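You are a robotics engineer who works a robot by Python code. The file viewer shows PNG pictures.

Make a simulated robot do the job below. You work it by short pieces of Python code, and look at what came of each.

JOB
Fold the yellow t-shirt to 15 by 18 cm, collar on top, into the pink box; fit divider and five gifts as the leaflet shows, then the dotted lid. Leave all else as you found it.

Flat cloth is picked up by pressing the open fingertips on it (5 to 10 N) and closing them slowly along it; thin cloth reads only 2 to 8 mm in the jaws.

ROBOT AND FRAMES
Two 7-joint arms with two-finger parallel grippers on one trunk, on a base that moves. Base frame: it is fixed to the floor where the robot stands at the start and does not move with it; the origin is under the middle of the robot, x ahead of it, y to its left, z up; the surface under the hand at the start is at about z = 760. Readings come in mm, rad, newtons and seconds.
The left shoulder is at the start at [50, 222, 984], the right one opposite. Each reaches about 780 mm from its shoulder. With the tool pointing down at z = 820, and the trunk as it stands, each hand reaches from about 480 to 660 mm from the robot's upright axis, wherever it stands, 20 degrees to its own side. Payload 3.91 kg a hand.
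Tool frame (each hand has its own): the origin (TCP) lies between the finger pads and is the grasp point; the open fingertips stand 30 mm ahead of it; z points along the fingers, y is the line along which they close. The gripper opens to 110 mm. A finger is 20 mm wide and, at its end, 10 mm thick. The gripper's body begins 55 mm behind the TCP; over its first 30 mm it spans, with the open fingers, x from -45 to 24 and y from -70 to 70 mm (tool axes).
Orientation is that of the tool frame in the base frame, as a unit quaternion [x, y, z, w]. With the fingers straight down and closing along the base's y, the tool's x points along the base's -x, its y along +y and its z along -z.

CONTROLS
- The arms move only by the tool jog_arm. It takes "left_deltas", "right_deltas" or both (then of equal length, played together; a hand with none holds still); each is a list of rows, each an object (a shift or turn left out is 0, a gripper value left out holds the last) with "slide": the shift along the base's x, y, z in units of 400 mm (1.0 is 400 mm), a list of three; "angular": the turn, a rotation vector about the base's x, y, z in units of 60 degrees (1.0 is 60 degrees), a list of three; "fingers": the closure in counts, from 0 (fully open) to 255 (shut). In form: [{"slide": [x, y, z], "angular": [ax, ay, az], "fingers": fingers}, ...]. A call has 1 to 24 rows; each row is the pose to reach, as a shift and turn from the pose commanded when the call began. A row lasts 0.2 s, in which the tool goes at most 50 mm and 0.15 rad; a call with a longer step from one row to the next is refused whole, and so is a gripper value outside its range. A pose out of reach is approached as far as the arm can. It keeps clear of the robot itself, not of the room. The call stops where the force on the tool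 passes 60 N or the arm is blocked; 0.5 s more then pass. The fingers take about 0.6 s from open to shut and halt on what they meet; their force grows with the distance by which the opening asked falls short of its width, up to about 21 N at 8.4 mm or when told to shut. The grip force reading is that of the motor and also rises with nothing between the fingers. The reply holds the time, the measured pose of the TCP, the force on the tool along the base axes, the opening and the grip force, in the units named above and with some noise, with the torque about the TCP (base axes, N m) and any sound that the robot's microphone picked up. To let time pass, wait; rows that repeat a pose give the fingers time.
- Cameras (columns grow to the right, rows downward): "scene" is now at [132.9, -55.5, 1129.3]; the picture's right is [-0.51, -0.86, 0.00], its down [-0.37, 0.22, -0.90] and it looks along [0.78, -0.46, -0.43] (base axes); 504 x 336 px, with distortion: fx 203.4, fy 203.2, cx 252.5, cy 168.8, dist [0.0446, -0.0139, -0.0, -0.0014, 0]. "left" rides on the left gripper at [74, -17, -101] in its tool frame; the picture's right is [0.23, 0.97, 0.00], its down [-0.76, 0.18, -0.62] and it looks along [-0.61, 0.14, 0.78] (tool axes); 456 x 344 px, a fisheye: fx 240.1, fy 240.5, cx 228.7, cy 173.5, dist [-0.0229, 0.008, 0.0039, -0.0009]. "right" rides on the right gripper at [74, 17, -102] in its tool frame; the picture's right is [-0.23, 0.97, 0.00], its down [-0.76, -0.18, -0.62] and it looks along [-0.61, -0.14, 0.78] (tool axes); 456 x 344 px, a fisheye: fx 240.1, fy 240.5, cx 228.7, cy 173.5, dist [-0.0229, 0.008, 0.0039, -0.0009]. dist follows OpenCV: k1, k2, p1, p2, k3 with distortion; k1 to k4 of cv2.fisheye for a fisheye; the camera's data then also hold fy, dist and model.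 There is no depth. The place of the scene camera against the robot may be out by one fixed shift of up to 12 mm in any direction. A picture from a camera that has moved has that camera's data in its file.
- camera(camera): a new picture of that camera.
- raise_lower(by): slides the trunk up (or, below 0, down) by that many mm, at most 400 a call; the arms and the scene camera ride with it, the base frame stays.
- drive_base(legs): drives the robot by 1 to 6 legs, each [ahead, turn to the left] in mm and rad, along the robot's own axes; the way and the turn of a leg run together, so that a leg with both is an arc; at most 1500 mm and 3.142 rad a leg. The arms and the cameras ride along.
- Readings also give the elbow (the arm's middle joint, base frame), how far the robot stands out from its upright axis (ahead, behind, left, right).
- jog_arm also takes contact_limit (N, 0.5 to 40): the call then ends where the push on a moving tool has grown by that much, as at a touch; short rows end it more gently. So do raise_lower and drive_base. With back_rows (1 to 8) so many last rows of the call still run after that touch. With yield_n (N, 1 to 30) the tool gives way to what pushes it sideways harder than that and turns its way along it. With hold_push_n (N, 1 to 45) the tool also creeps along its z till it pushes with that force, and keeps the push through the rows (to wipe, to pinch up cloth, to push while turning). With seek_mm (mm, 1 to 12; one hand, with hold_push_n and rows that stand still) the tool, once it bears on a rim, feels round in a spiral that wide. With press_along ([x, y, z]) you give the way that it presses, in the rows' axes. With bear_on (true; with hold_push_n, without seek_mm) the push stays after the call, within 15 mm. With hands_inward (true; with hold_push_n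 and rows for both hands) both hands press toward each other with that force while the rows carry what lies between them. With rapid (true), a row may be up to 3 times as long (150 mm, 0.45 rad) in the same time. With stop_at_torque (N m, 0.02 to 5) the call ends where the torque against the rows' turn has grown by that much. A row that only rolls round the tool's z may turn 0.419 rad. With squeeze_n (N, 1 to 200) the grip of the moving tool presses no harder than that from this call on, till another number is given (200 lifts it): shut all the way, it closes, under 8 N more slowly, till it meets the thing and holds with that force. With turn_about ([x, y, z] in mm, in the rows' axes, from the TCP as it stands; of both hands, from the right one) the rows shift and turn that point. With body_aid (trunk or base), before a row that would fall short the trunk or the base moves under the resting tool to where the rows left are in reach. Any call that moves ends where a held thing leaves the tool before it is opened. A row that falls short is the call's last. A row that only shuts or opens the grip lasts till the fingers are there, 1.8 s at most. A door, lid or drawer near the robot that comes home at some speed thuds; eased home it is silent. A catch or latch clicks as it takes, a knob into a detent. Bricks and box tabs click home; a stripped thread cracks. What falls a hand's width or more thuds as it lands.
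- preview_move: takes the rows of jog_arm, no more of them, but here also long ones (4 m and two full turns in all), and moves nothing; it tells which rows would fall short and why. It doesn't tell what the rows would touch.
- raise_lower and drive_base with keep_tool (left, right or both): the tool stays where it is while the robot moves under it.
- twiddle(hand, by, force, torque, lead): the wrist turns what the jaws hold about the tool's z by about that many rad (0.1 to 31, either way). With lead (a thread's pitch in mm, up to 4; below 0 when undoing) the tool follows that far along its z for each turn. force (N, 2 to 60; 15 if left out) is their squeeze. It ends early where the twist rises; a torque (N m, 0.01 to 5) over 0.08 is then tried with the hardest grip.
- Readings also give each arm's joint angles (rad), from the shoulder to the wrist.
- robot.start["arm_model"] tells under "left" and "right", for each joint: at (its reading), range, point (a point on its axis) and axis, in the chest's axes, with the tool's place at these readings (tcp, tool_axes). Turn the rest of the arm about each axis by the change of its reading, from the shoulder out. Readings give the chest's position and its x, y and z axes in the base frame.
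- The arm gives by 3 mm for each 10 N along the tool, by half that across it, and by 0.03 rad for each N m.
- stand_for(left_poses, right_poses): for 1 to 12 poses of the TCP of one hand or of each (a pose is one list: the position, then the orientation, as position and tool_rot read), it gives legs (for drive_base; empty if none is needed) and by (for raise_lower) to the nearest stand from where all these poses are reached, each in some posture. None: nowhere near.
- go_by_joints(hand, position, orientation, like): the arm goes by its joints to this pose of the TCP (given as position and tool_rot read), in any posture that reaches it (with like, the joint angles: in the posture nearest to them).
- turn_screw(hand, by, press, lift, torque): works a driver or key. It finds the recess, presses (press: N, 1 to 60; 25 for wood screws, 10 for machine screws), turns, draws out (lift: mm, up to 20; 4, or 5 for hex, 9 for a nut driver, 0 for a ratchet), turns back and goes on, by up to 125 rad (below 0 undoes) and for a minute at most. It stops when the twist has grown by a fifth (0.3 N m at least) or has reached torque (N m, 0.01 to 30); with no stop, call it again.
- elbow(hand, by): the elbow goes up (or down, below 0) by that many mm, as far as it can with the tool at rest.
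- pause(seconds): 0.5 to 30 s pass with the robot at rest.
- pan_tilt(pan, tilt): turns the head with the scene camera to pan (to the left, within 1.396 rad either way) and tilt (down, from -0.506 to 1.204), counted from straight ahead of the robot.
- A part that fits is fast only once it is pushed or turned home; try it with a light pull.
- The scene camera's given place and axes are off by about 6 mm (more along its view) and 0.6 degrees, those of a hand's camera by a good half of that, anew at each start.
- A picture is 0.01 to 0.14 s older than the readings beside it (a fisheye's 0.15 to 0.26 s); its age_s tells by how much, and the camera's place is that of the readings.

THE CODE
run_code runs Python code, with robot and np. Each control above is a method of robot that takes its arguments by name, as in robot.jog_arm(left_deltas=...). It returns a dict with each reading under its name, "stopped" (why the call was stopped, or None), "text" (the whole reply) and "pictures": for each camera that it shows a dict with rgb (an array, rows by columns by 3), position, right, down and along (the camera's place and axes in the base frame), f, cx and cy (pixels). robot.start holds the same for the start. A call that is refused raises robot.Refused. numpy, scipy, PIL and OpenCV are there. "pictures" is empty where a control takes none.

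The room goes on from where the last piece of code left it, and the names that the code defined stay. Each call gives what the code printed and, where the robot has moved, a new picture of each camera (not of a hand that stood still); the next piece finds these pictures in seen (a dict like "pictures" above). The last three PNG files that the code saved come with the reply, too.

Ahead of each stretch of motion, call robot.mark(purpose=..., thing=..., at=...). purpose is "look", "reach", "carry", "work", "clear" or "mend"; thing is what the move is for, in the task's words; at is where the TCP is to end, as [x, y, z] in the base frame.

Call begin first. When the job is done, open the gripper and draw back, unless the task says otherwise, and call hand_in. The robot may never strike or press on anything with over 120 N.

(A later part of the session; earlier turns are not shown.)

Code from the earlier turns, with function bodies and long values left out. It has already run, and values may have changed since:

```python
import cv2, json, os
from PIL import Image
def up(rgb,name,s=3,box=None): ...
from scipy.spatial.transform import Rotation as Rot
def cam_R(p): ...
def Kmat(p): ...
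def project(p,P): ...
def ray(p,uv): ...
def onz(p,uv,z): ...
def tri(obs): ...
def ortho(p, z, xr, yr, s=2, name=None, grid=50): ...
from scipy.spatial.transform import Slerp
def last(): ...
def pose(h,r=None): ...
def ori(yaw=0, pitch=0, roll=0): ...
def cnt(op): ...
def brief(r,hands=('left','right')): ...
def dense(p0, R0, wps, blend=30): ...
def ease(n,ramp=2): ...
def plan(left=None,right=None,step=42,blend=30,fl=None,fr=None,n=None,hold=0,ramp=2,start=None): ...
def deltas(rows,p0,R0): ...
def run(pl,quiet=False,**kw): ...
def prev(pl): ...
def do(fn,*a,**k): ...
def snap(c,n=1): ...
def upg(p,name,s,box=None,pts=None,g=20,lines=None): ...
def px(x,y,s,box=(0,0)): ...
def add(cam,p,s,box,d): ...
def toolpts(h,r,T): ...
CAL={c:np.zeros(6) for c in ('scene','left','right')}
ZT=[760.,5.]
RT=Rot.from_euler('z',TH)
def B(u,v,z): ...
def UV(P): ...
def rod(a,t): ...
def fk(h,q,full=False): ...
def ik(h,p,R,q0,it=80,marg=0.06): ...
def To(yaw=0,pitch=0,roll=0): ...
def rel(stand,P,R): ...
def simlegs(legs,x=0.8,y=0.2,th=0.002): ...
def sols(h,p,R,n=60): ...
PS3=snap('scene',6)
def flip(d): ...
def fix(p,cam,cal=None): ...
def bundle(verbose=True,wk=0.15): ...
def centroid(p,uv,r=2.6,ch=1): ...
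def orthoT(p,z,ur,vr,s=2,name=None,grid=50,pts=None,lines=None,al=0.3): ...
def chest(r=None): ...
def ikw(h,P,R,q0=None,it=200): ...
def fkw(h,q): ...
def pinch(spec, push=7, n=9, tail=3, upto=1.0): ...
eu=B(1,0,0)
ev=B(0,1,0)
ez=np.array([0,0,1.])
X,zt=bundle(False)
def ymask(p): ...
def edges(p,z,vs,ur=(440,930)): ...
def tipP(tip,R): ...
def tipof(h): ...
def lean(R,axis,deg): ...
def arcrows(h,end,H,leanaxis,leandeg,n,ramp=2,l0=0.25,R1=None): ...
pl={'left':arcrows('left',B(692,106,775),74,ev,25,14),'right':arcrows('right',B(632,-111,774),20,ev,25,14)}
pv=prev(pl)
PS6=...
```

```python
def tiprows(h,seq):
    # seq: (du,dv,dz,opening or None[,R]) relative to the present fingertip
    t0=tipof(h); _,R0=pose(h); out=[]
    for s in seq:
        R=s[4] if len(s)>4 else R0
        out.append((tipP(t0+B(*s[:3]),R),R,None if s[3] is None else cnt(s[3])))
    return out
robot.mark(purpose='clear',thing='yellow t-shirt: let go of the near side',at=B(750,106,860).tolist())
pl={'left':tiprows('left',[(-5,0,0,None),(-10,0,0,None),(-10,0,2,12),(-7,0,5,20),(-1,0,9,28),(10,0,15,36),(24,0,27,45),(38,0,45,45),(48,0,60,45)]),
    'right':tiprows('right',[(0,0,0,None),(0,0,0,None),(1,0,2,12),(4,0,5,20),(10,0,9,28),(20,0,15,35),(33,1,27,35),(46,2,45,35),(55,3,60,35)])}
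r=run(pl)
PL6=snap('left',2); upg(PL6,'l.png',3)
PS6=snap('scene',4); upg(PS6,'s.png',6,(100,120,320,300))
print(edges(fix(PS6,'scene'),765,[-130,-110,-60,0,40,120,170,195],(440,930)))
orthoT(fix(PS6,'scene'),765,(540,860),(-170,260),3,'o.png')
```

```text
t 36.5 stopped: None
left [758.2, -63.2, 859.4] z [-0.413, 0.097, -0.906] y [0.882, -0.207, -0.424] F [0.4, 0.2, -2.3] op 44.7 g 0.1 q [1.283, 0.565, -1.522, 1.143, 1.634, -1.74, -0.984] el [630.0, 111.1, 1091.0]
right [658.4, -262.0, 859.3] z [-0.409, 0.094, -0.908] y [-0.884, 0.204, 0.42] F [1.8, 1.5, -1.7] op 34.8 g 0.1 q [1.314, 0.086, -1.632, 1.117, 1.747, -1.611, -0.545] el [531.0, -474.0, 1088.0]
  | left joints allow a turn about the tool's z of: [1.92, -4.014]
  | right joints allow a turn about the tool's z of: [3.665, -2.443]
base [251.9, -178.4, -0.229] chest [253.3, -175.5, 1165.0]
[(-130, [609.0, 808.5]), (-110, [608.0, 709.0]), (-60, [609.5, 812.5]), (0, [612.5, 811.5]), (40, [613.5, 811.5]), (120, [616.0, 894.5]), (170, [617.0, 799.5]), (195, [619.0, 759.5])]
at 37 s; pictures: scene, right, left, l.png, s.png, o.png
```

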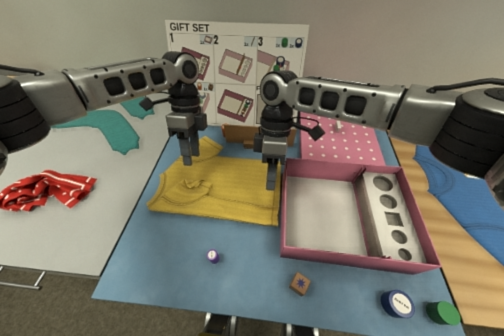

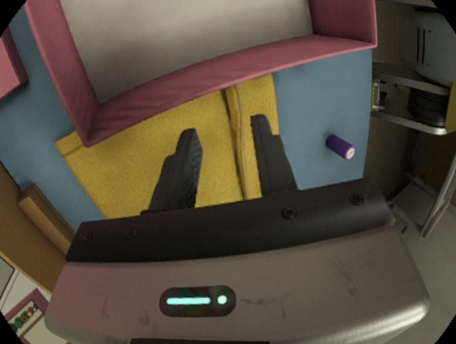

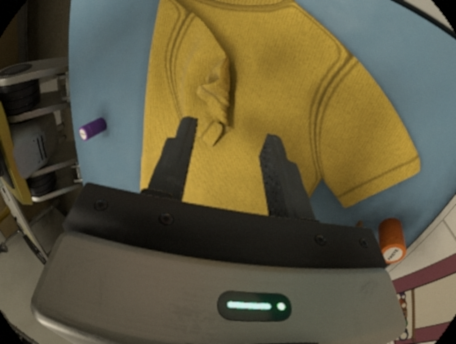

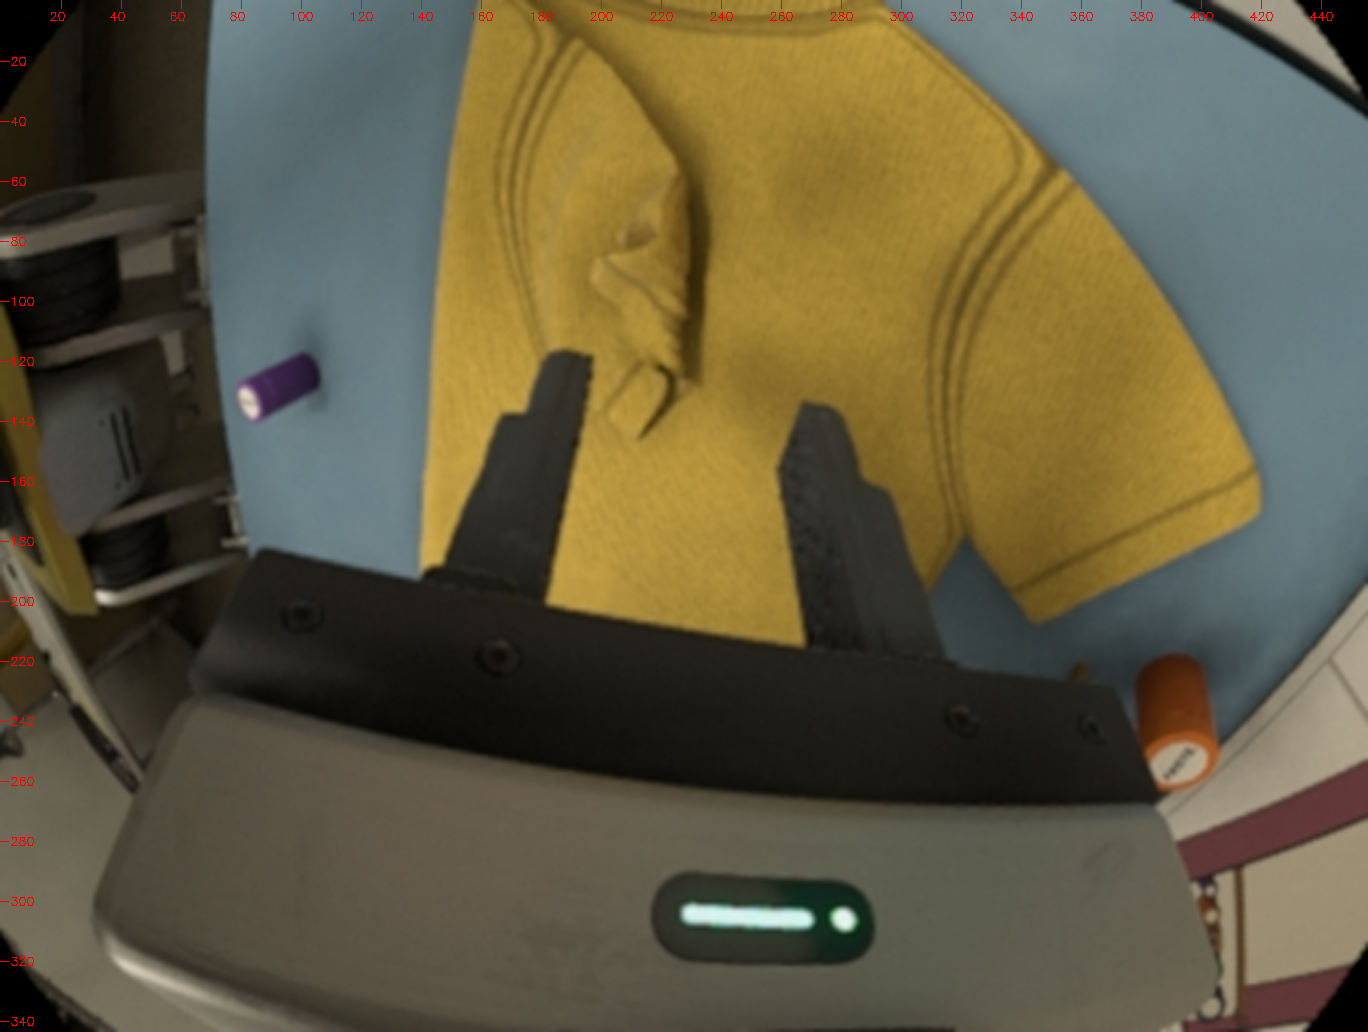

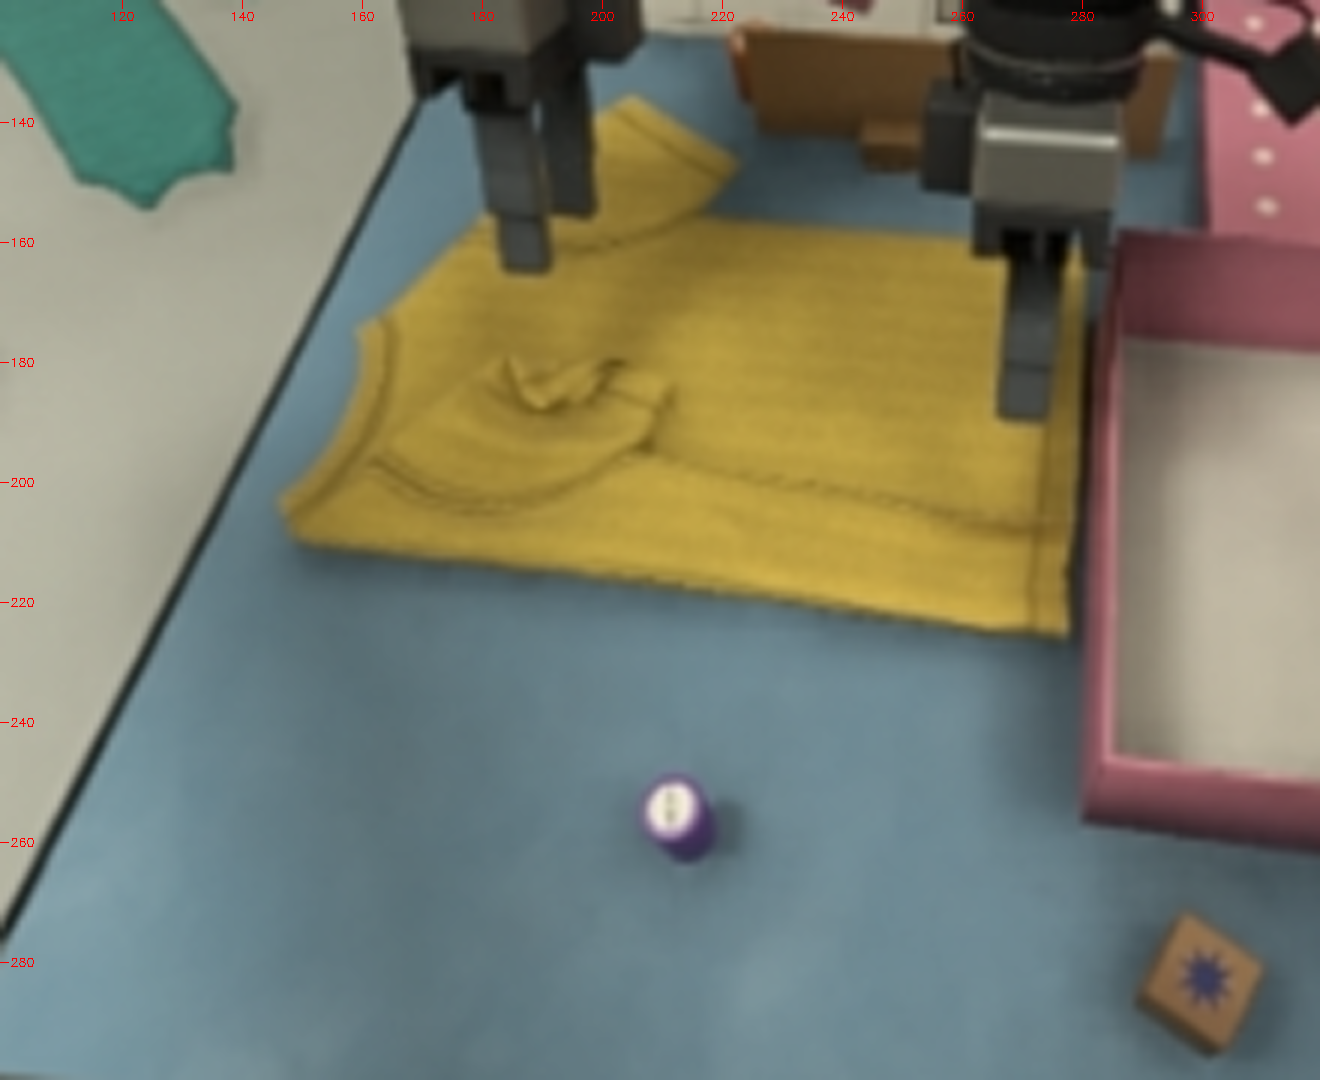

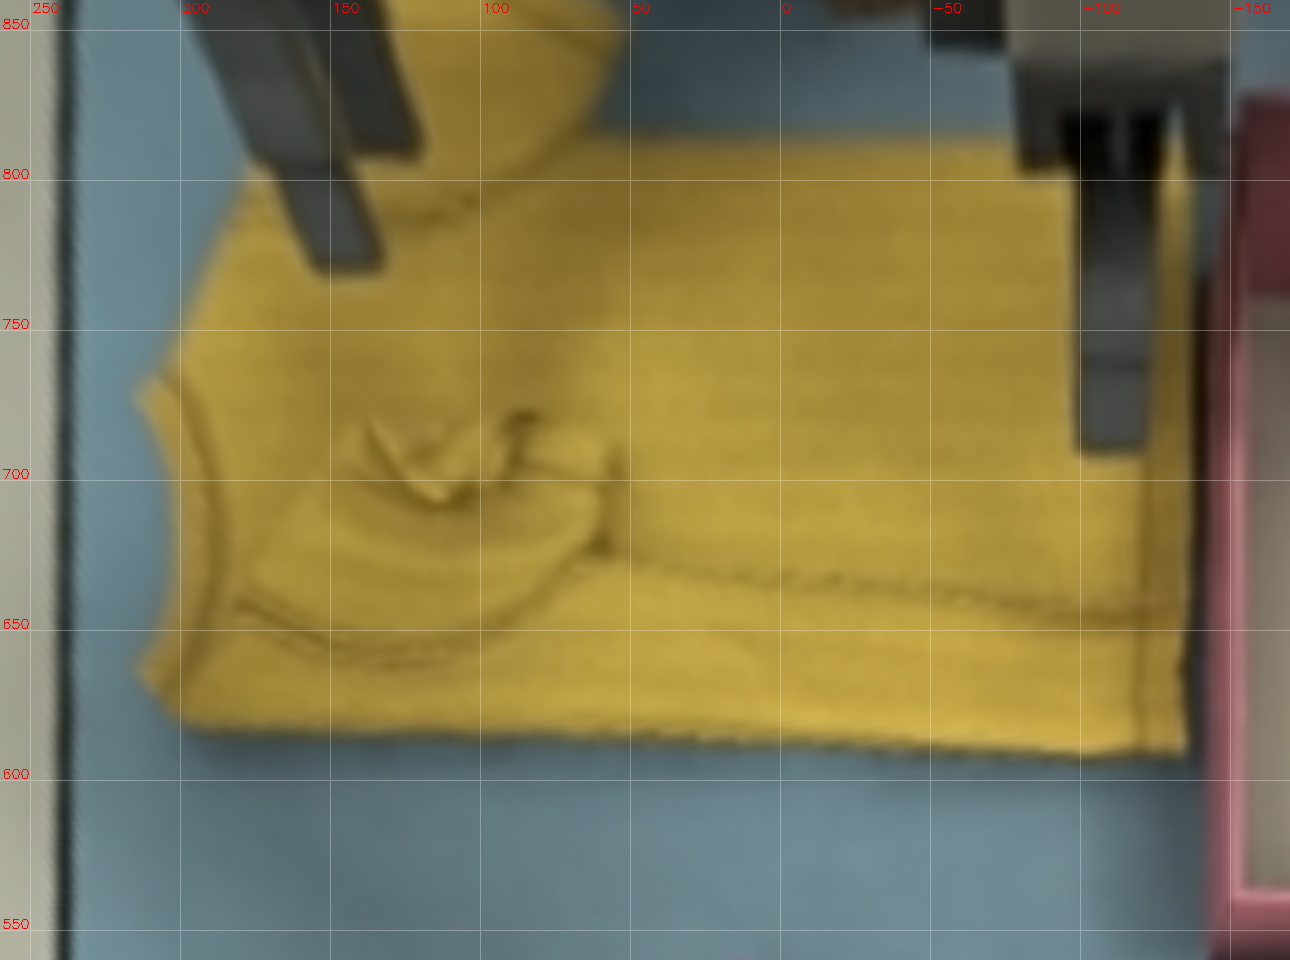

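```python
PL6=snap('left',6); PR6=snap('right',6)
upg(PL6,'l.png',9,(150,30,280,170)); upg(PR6,'r.png',8,(180,60,310,210))
upg(PS6,'s.png',16,(160,165,230,215))
```

```text
at 37 s; pictures: l.png, r.png, s.png
```

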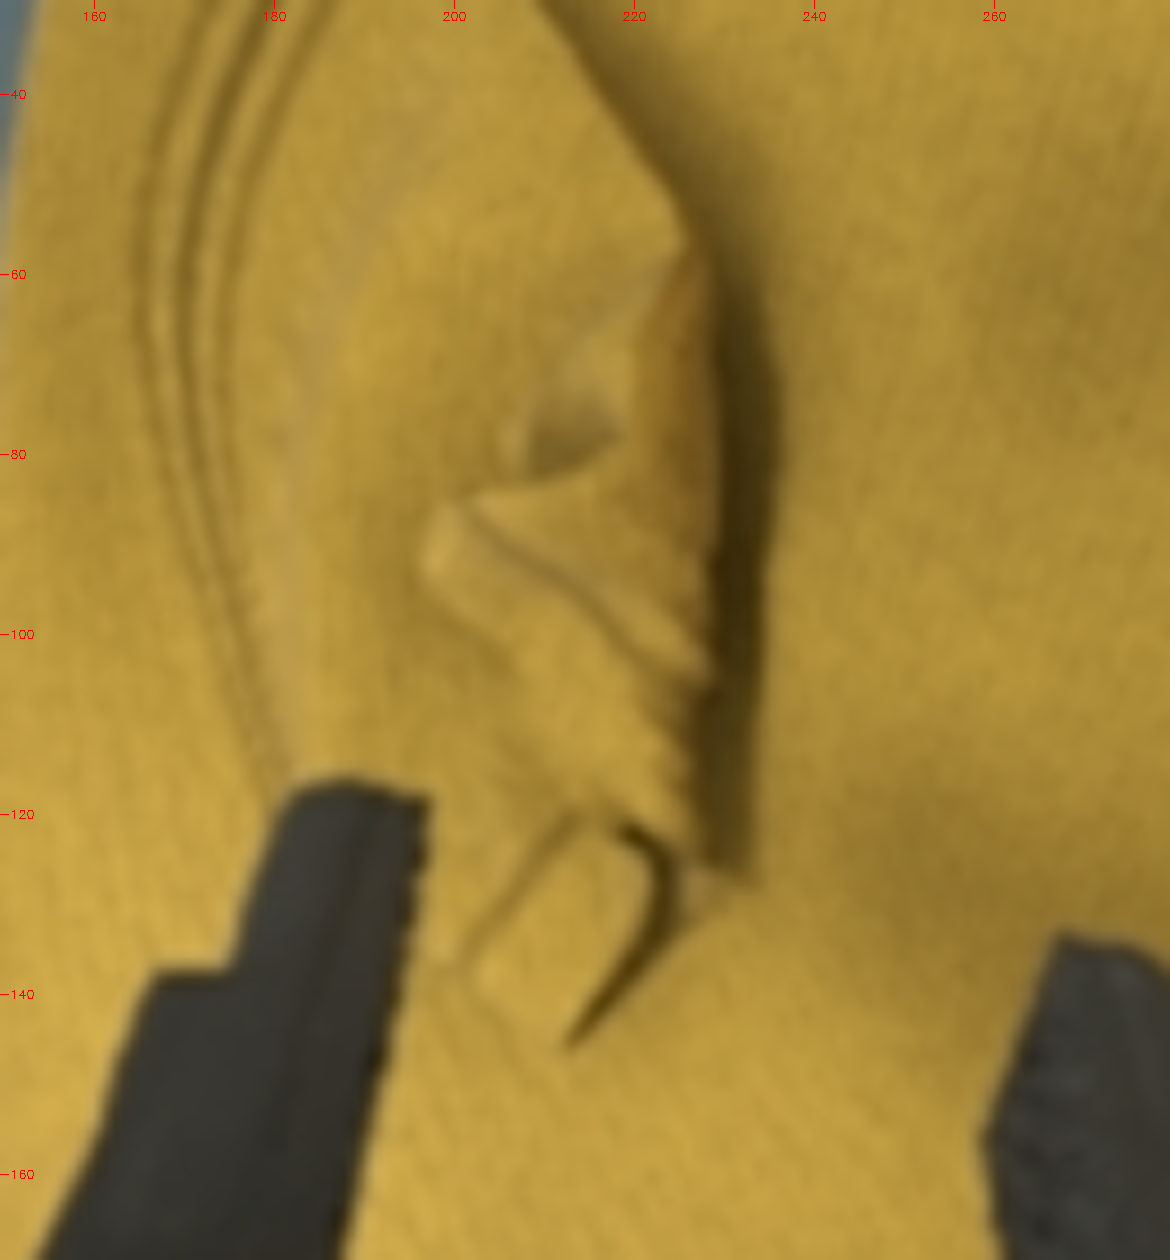

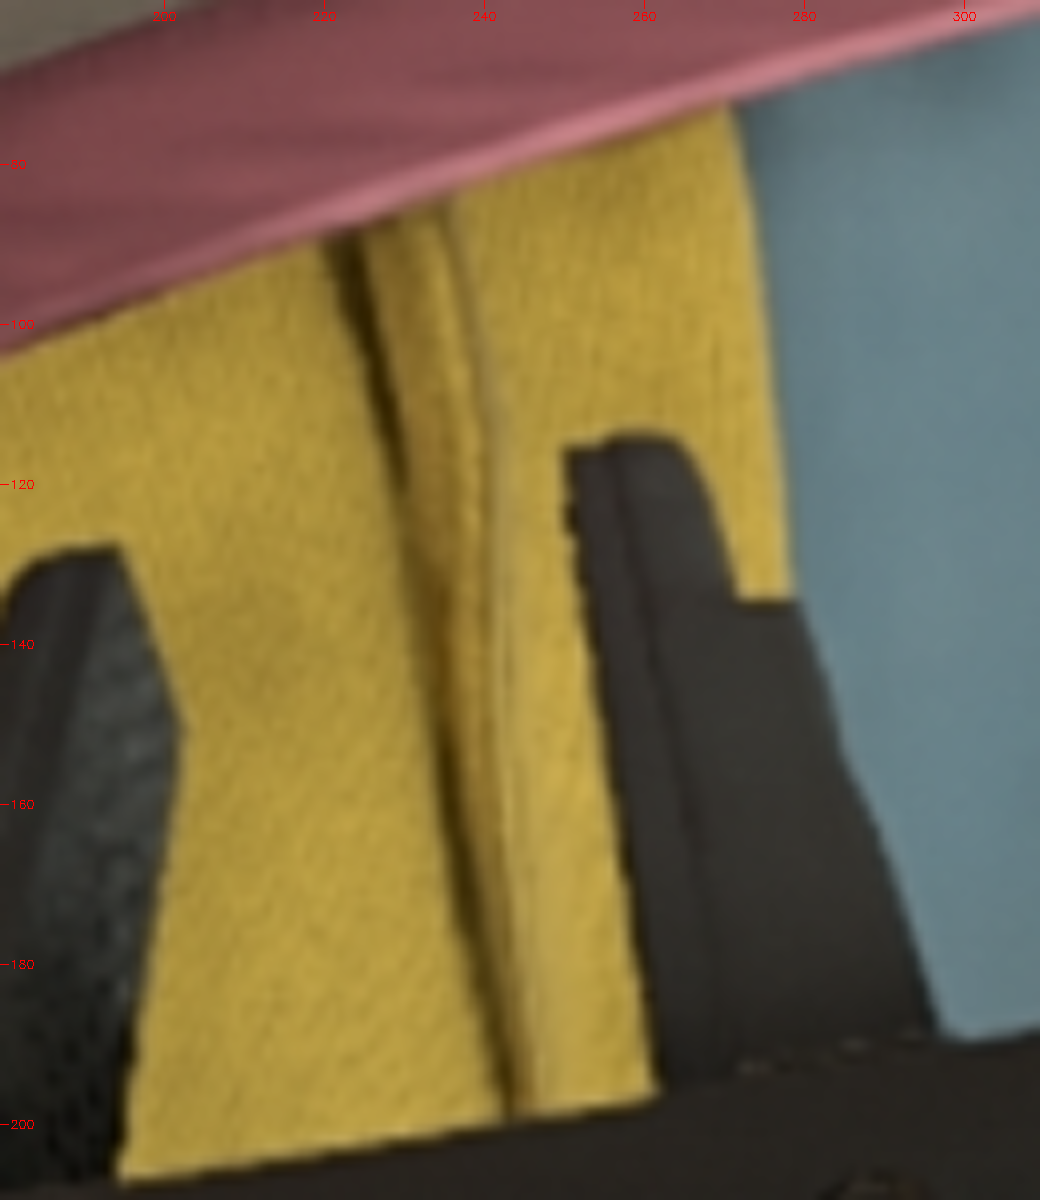

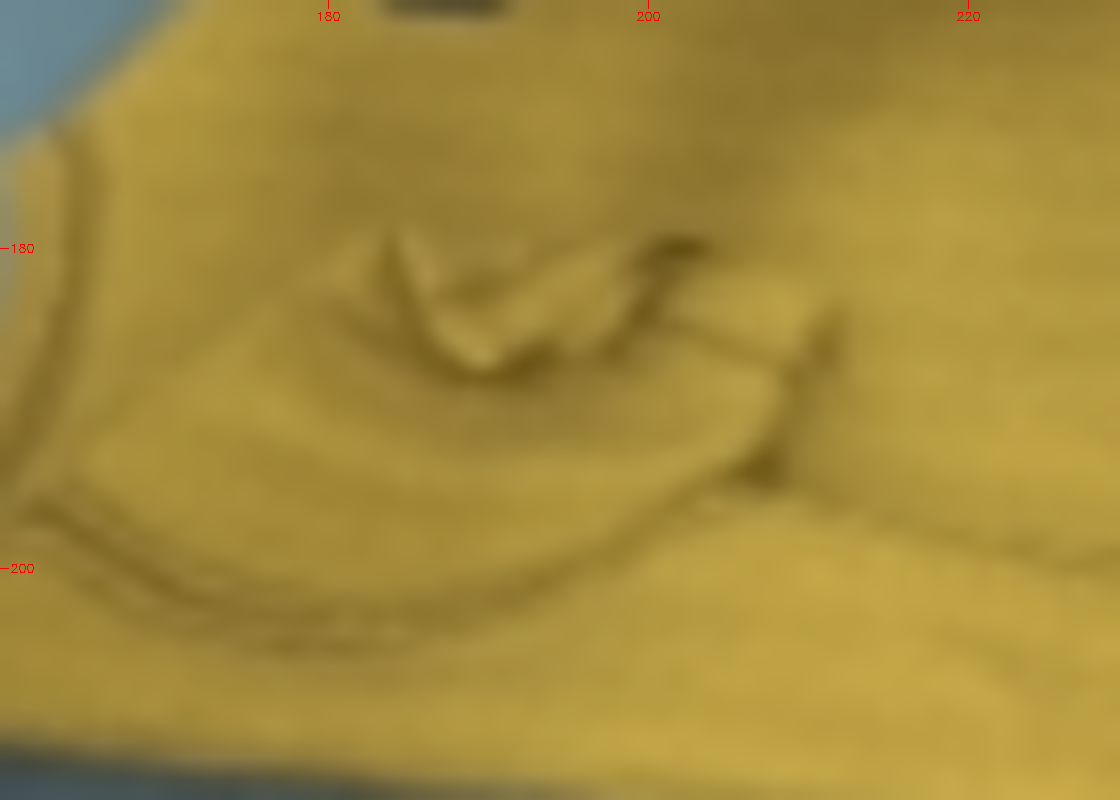

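```python
L=fix(PL6,'left'); Sc=fix(PS6,'scene')
for a,b in [((425,560),(485,365)),((570,1045),(835,315)),((690,250),(330,270)),((465,500),(430,320))]:
    P,e=tri([(L,px(*a,9,(150,30))),(Sc,px(*b,16,(160,165)))]); print(UV(P),e)
print(UV(tri([(L,px(582,38,3)),(Sc,px(372,455,6,(100,120)))])[0]))
```

```text
[685.1  107.01 780.  ] [[0.2, 0.5], [-0.2, 0.1]]
[707.69  53.27 768.85] [[-0.0, -0.1], [0.0, -0.0]]
[703.93 143.32 773.87] [[0.8, 2.0], [-0.7, 0.3]]
[690.49 116.6  784.57] [[0.1, 0.2], [-0.1, 0.0]]
[659.16 178.43 769.8 ]
at 37 s; pictures: none, as the robot has not moved
```

```python
robot.mark(purpose='work',thing='yellow t-shirt: smooth the sleeve end',at=B(785,113,830).tolist())
RL=To(-90); Rn=pose('left')[1]; sl=Slerp([0,1],Rot.from_quat([Rn.as_quat(),RL.as_quat()]))
seq=[((728,107,829),.15,25),((703,109,820),.45,0),((678,111,803),.8,0),((665,112,785),1,0),((663,112,774),1,0),((672,112,772.5),1,0),((686,112,772.5),1,0),((702,112,772.5),1,0),((718,112,772.5),1,0),((734,112,772),1,0),((750,112,772),1,0),((765,112,776),1,0),((778,113,788),1,0),((785,113,800),1,0)]
rowsL=[(tipP(B(*t),sl(s)),sl(s),cnt(o)) for t,s,o in seq]
pl=plan(right=[(B(790,-112,850),To(90)),(B(799,-114,804),To(90))],n=len(rowsL),fr=cnt(35)); pl['left']=rowsL
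pv=prev(pl)
if 'every row' in pv['text']:
    r=run(pl)
    PL6=snap('left',3); upg(PL6,'l.png',3)
    PS6=snap('scene',4); upg(PS6,'s.png',6,(100,120,320,300))
    print(edges(fix(PS6,'scene'),765,[-130,-110,-60,0,40,120,170,195],(440,930)))
```

```text
14 rows; every row is in reach
Traceback (most recent call last):
  File "code25", line 9, in <module>
    r=run(pl)
  File "code3", line 79, in run
    r=robot.jog_arm(**args,**kw); S['last']=r
Refused: row 3 steps farther than a row can; nothing moved
at 37 s; pictures: scene
```

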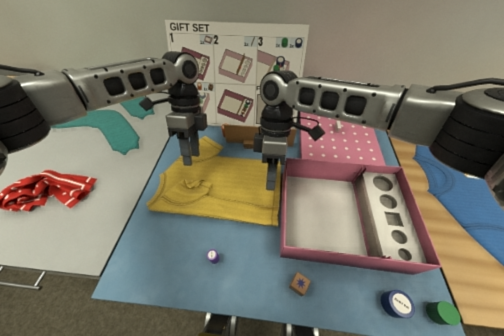

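```python
seq=[((728,107,829),.15,25),((703,109,820),.42,0),((678,111,803),.72,0),((665,112,785),.95,0)]+seq[4:]
pl['left']=[(tipP(B(*t),sl(s)),sl(s),cnt(o)) for t,s,o in seq]
r=run(pl)
PL6=snap('left',3); upg(PL6,'l.png',3)
PS6=snap('scene',4); upg(PS6,'s.png',6,(100,120,320,300))
print(edges(fix(PS6,'scene'),765,[-130,-110,-60,0,40,120,170,195],(440,930)))
```

```text
t 39.8 stopped: None
right [754.1, -288.2, 803.5] z [0.0, 0.003, -1.0] y [-0.974, 0.225, 0.0] F [0.9, 1.0, 1.1] op 34.8 g 0.0 q [1.286, 0.012, -1.717, 0.909, 1.431, -1.279, -0.635] el [532.0, -453.0, 1079.0]
left [790.0, -64.8, 830.3] z [0.001, -0.004, -1.0] y [0.975, -0.222, 0.002] F [0.8, 0.2, -0.3] op 0.0 g 16.9 q [1.244, 0.716, -1.552, 1.421, 1.354, -1.34, -0.836] el [613.0, 153.0, 1089.1]
  | left joints allow a turn about the tool's z of: [2.094, -3.84]
  | right joints allow a turn about the tool's z of: [3.665, -2.269]
base [251.9, -178.4, -0.229] chest [253.3, -175.5, 1165.3]
[(-130, [609.0, 807.0]), (-110, [608.0, 779.5]), (-60, [609.5, 812.0]), (0, [612.5, 812.5]), (40, [613.5, 812.0]), (120, [615.5, 805.5, 826.0, 894.0]), (170, [617.0, 815.0]), (195, [618.5, 759.0])]
at 40 s; pictures: scene, right, left, l.png, s.png
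```

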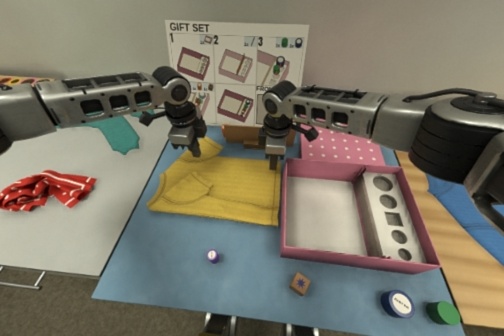

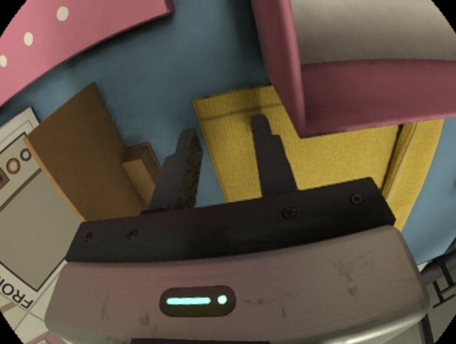

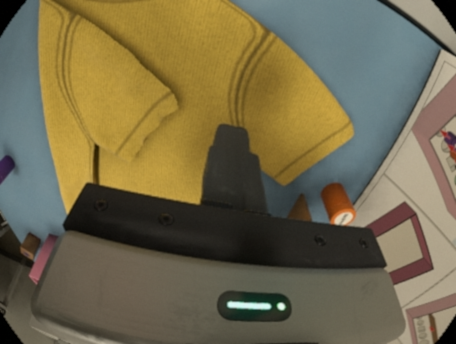

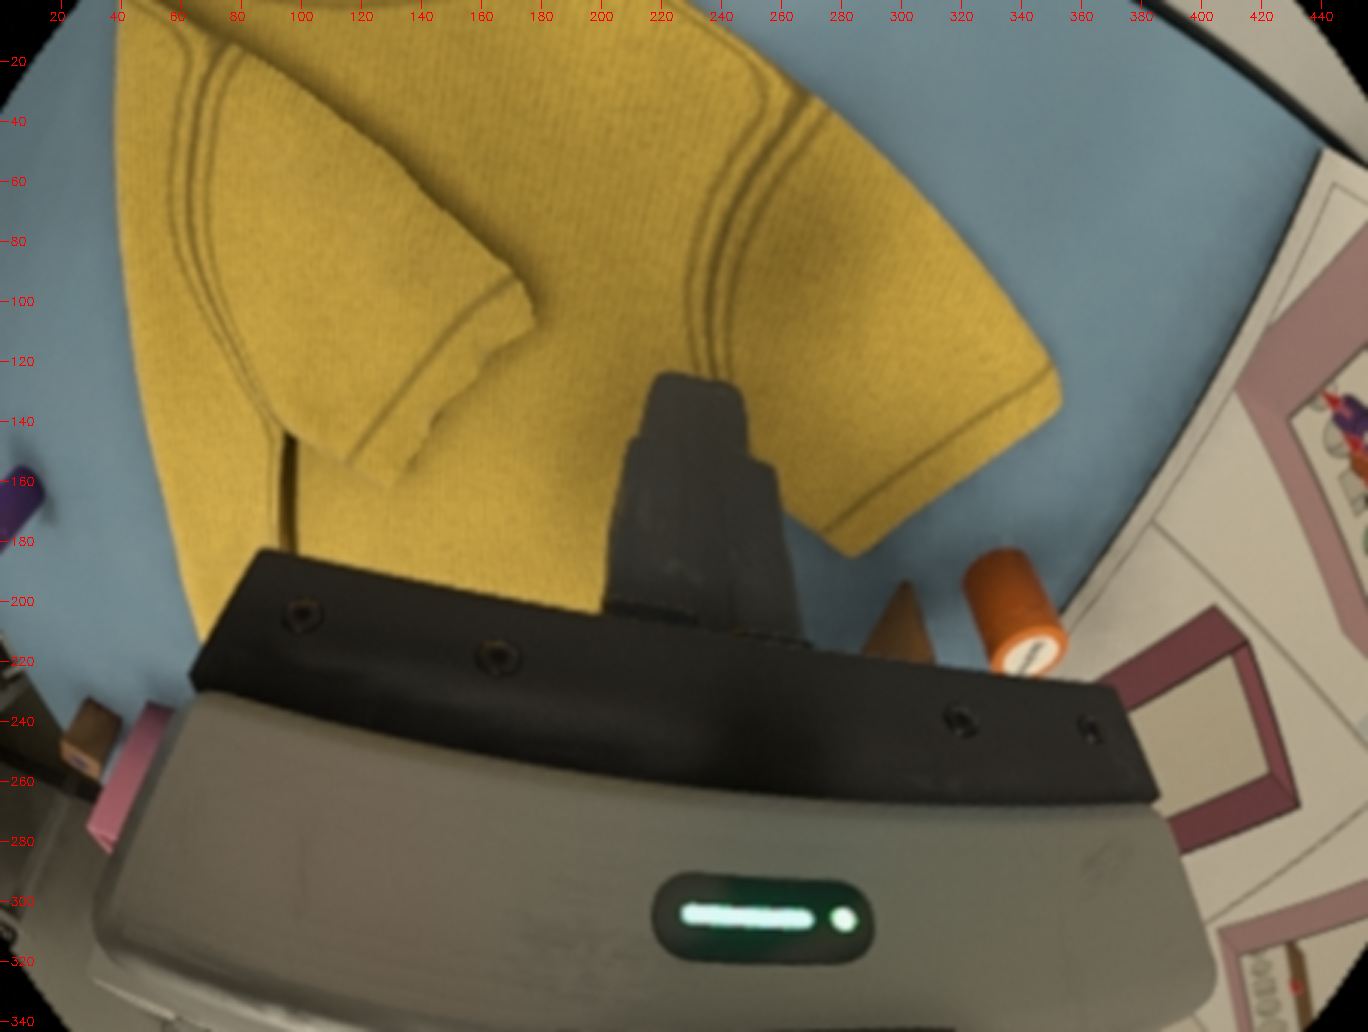

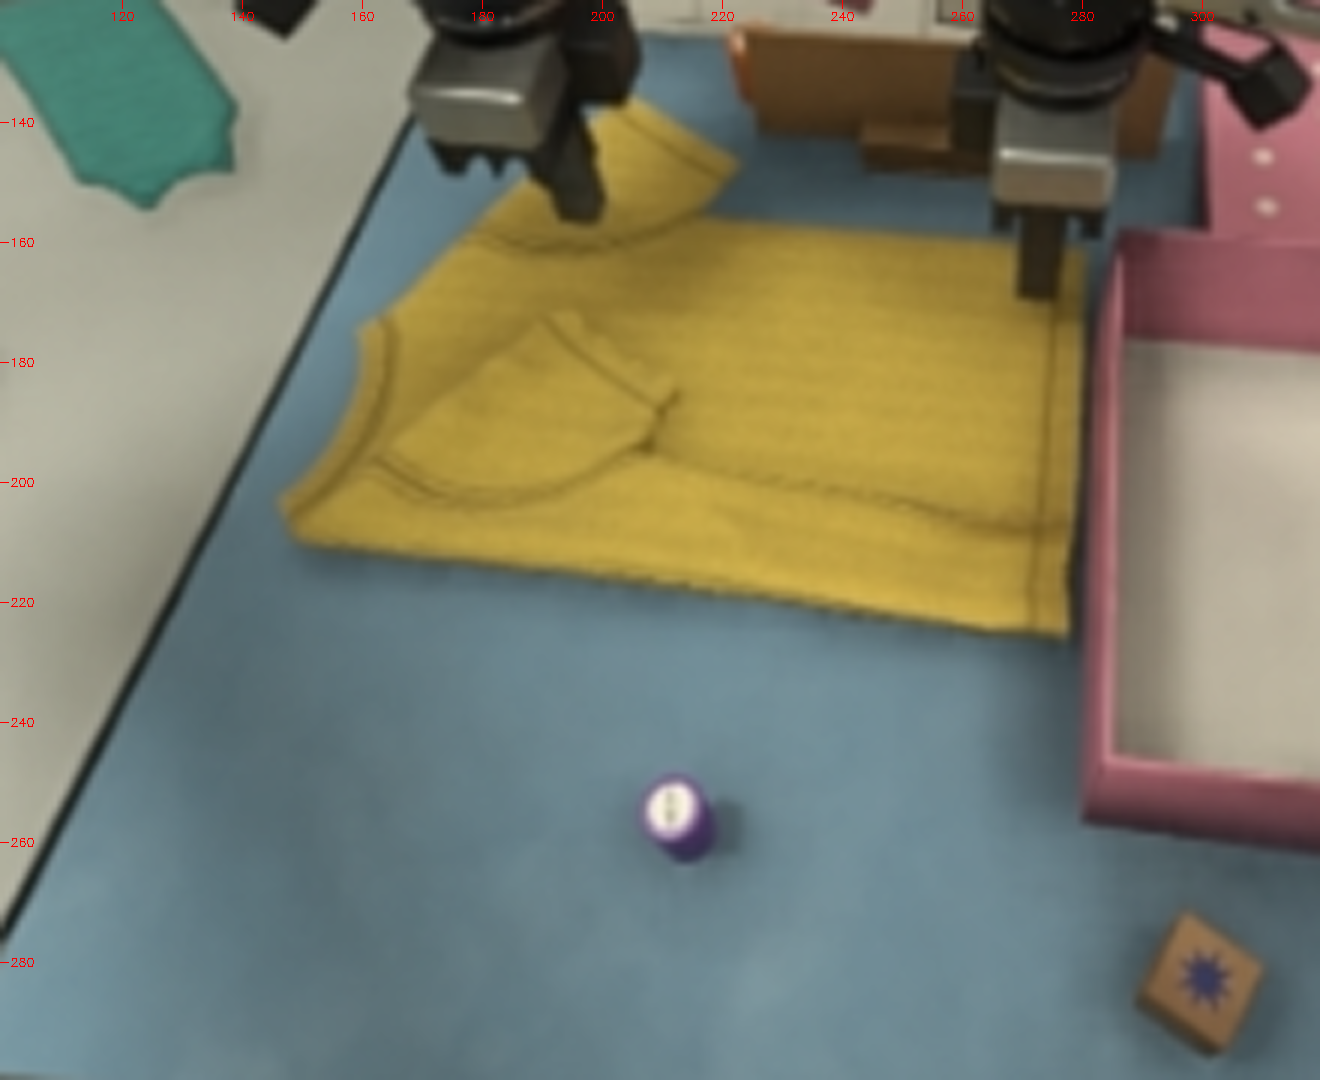

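```python
PR6=snap('right',3)
a=orthoT(fix(PL6,'left'),763,(740,950),(30,190),4,grid=20); b=orthoT(fix(PR6,'right'),763,(740,950),(-180,-20),4,grid=20)
Image.fromarray(np.concatenate([a,b],1)).save('o.png')
```

```text
at 40 s; pictures: o.png
```

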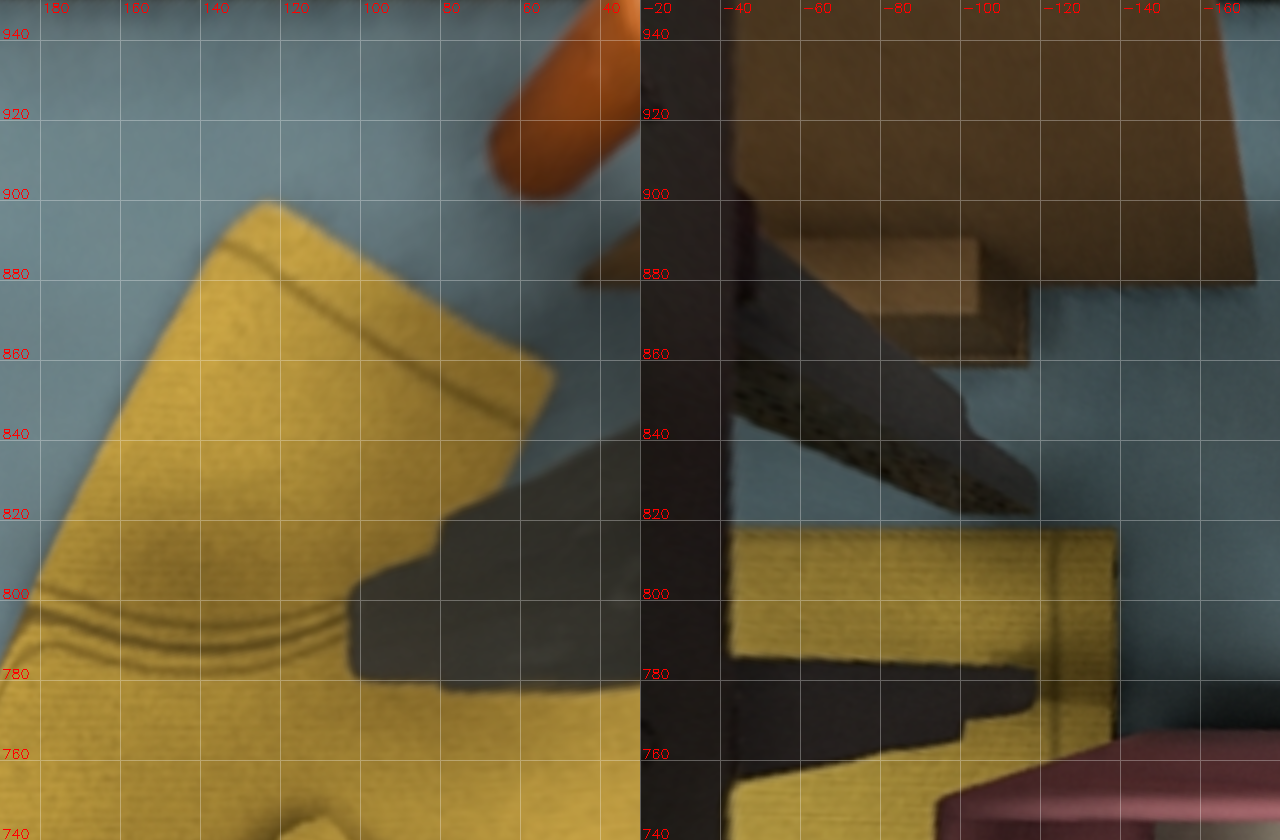

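```python
robot.mark(purpose='reach',thing='yellow t-shirt: far sleeve and far hem corner',at=B(883,116,793).tolist())
pl=plan(left=[(B(865,116,818),To(-90)),(B(883,116,797),To(-90))],right=[(B(803,-114,796),To(90))],fl=cnt(32),fr=cnt(32),step=28)
pv=prev(pl); assert 'every row' in pv['text']
r=run(pl,quiet=True)
robot.mark(purpose='work',thing='yellow t-shirt: pinch far sleeve and hem corner',at=B(869,116,792).tolist())
r=run(plan(left=[(B(883,116,794),To(-90))],right=[(B(803,-114,793.5),To(90))],n=1,hold=3),hold_push_n=7)
print(UV(r['left_position']),UV(r['right_position']))
PL6=snap('left',2); PR6=snap('right',2)
a=upg(PL6,None,4,(140,60,330,220)); b=upg(PR6,None,4,(130,60,320,220)); Image.fromarray(np.concatenate([a,b],1)).save('o.png')
```

```text
6 rows; every row is in reach
t 42.4 stopped: None
left [886.4, -84.0, 792.2] z [-0.001, 0.002, -1.0] y [0.976, -0.219, -0.002] F [-0.6, 1.3, 6.3] op 32.0 g 0.4 q [1.225, 0.271, -1.484, 0.513, 1.408, -1.279, -1.309] el [635.0, 25.0, 1068.0]
right [757.6, -289.6, 791.3] z [0.001, -0.007, -1.0] y [-0.975, 0.223, -0.002] F [-0.4, 0.1, 6.9] op 32.0 g 0.6 q [1.26, -0.021, -1.719, 0.833, 1.422, -1.265, -0.674] el [532.0, -442.0, 1072.0]
  | left joints allow a turn about the tool's z of: [1.571, -4.363]
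  | right joints allow a turn about the tool's z of: [3.665, -2.269]
base [251.9, -178.4, -0.229] chest [252.5, -175.5, 1165.5]
[882.88 115.24 792.2 ] [ 803.03 -113.86  791.3 ]
at 42 s; pictures: scene, right, left, o.png
```

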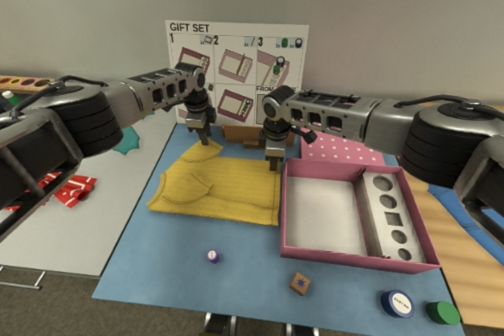

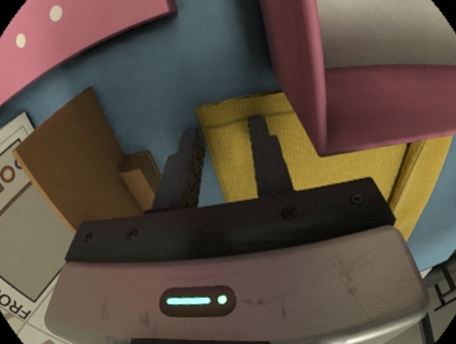

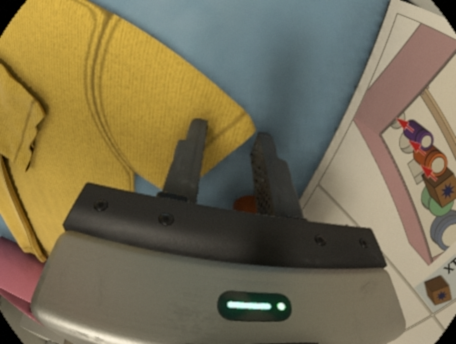

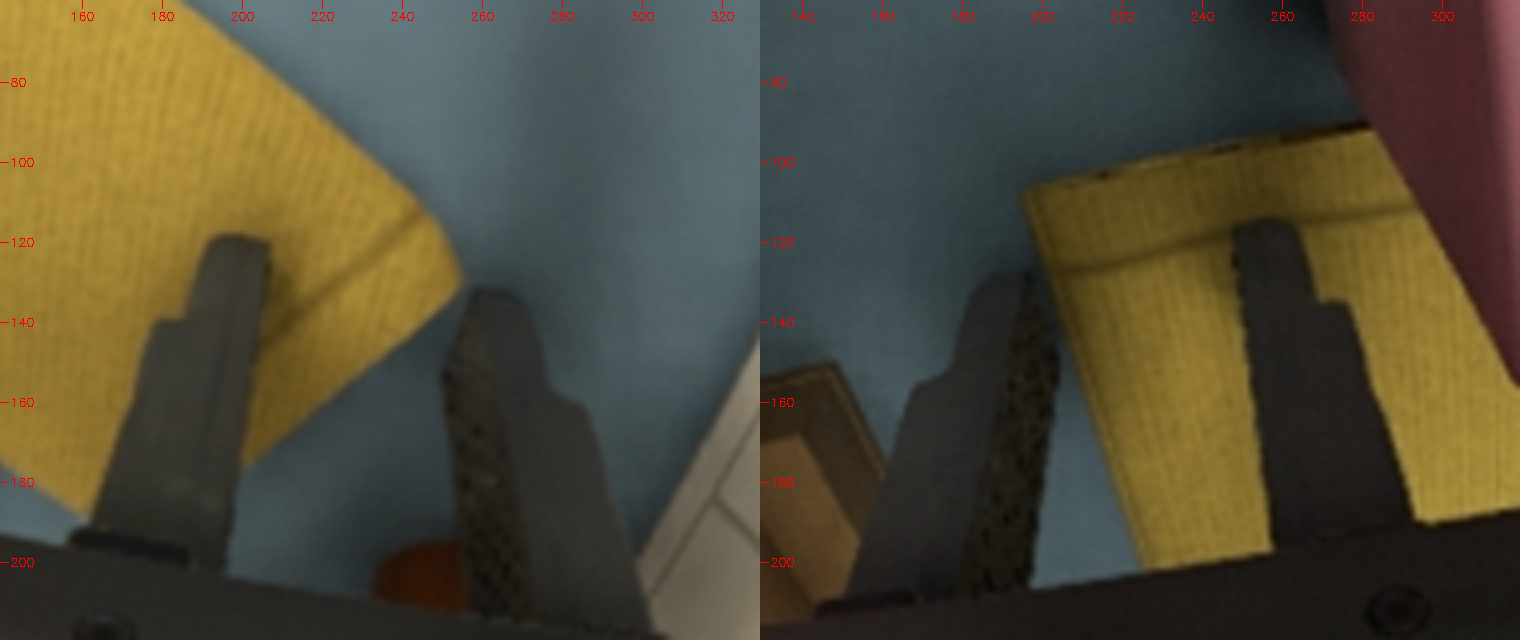

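```python
r=pinch({'left':(32,-eu,1),'right':(32,-eu,1)},n=7,tail=2)
print(UV(r['left_position']),UV(r['right_position']))
PL6=snap('left',2); PR6=snap('right',2); PS6=snap('scene',3)
a=upg(PL6,None,4,(140,60,330,220)); b=upg(PR6,None,4,(130,60,320,220)); Image.fromarray(np.concatenate([a,b],1)).save('o.png')
print(edges(fix(PS6,'scene'),765,[-130,-110,-60,0,40,120,170,195],(440,930)))
```

```text
t 49.2 stopped: None
left [873.8, -82.0, 792.3] z [0.011, -0.004, -1.0] y [0.973, -0.229, 0.012] F [1.7, -1.2, 7.0] op 4.4 g 5.4 q [1.21, 0.37, -1.491, 0.716, 1.382, -1.276, -1.211] el [633.0, 55.0, 1066.0]
right [745.1, -286.5, 791.3] z [0.003, -0.003, -1.0] y [-0.976, 0.216, -0.003] F [1.8, 0.3, 6.8] op 4.9 g 3.3 q [1.26, 0.023, -1.724, 0.939, 1.401, -1.264, -0.614] el [530.0, -455.0, 1071.0]
  | left joints allow a turn about the tool's z of: [1.745, -4.189]
  | right joints allow a turn about the tool's z of: [3.665, -2.269]
base [251.9, -178.5, -0.229] chest [252.4, -175.6, 1165.3]
[870.15 114.39 792.3 ] [ 790.16 -113.62  791.3 ]
[(-130, [612.5, 773.5]), (-110, [611.0, 775.5]), (-60, [611.5, 809.0]), (0, [613.5, 815.0]), (40, [615.0, 816.0]), (120, [619.5, 861.0]), (170, [621.5, 813.5]), (195, [623.0, 760.0])]
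at 49 s; pictures: scene, right, left, o.png
```

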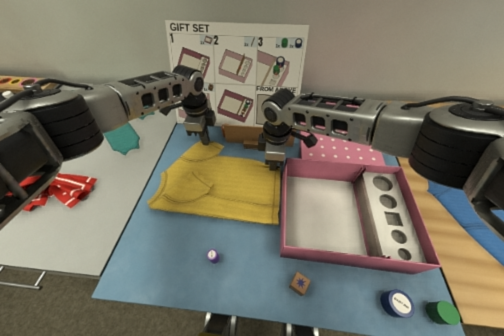

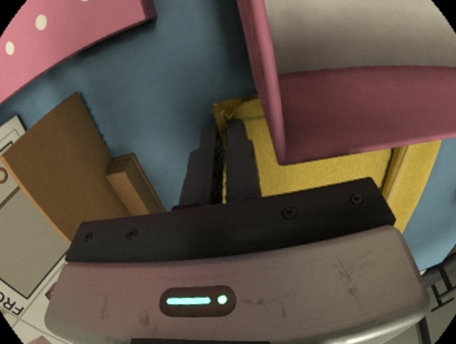

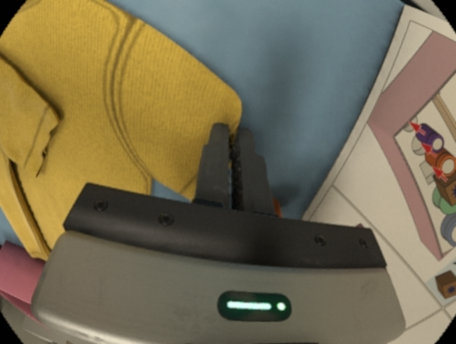

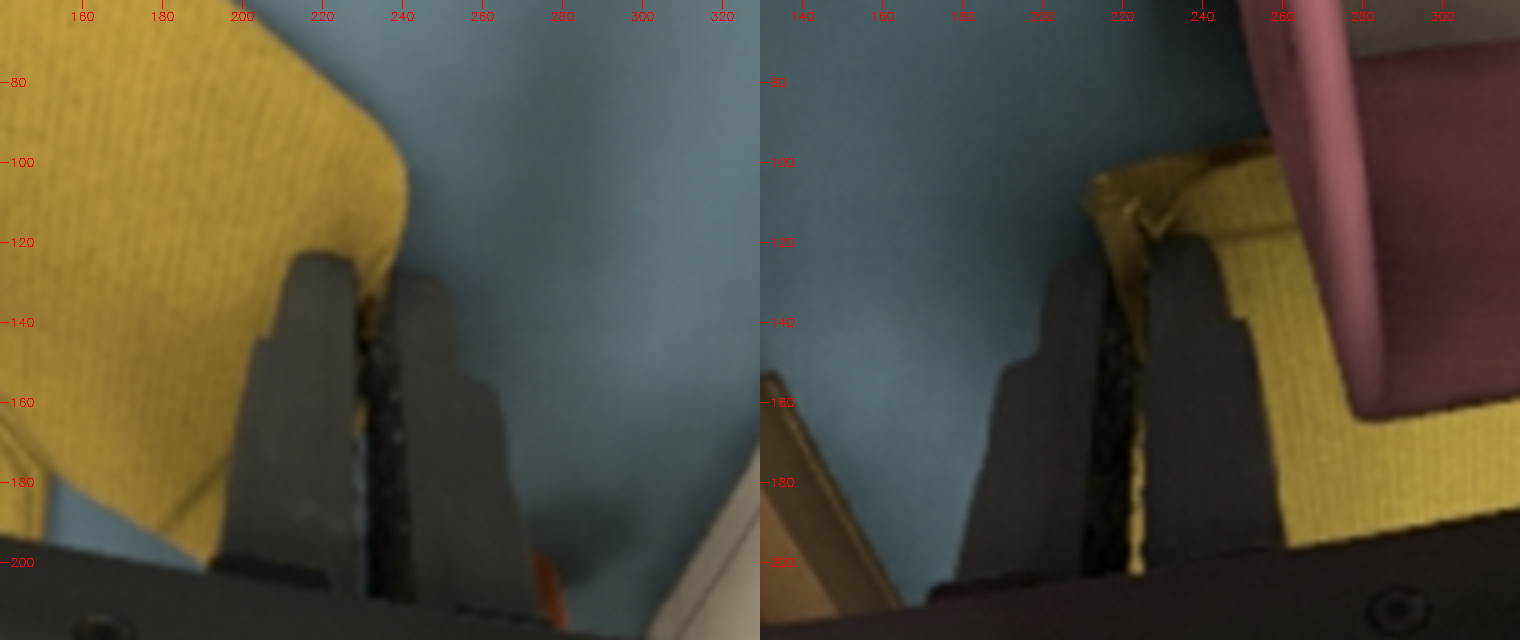

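```python
robot.mark(purpose='work',thing='yellow t-shirt: fold the far side in',at=B(664,115,806).tolist())
pl={'left':arcrows('left',B(677,115,780),80,ev,-25,14),'right':arcrows('right',B(736,-111,775.5),21,ev,-25,14)}
pv=prev(pl)
if 'every row' in pv['text']:
    r=run(pl); print(UV(tipof('left')),UV(tipof('right')))
    PL6=snap('left',2); PR6=snap('right',2)
    PS6=snap('scene',3); upg(PS6,'s.png',6,(100,120,320,300))
    print(edges(fix(PS6,'scene'),766,[-130,-110,-60,0,40,120,170,195],(440,930)))
    print(edges(fix(PL6,'left'),766,[60,120,170,195],(540,830)))
    a=orthoT(fix(PS6,'scene'),766,(560,830),(-170,260),2.5); b=orthoT(fix(PL6,'left'),766,(560,830),(-170,260),2.5)
    Image.fromarray(np.concatenate([a,b],0)).save('o.png')
```

```text
14 rows; every row is in reach
t 52.7 stopped: None
left [671.9, -34.3, 802.6] z [0.412, -0.091, -0.907] y [0.884, -0.202, 0.422] F [-0.4, -0.3, 1.8] op 4.4 g 4.3 q [0.963, 1.086, -1.632, 2.164, 0.527, -1.131, -0.209] el [535.0, 247.0, 1075.0]
right [679.0, -269.0, 797.9] z [0.411, -0.099, -0.906] y [-0.884, 0.2, -0.423] F [-0.2, -1.7, 1.3] op 4.4 g 2.8 q [1.302, 0.188, -1.923, 1.642, 0.794, -1.236, 0.145] el [519.0, -504.0, 1080.0]
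  | left joints allow a turn about the tool's z of: [3.316, -4.538]
  | right joints allow a turn about the tool's z of: [3.84, -3.491]
base [251.9, -178.5, -0.229] chest [253.3, -175.5, 1164.9]
[675.36 116.09 775.4 ] [ 734.51 -111.4   770.72]
[(-130, [611.5, 660.5]), (-110, [610.5, 679.5]), (-60, [611.0, 739.0, 876.5, 887.5]), (0, [613.5, 769.0]), (40, [615.5, 770.0]), (120, [624.0, 663.0, 707.0, 771.0]), (170, []), (195, [])]
[(60, [634.5, 664.5, 737.0, 779.0]), (120, [620.5, 668.5, 682.0, 780.5]), (170, [623.0, 781.5]), (195, [629.5, 765.0])]
at 53 s; pictures: scene, right, left, s.png, o.png
```

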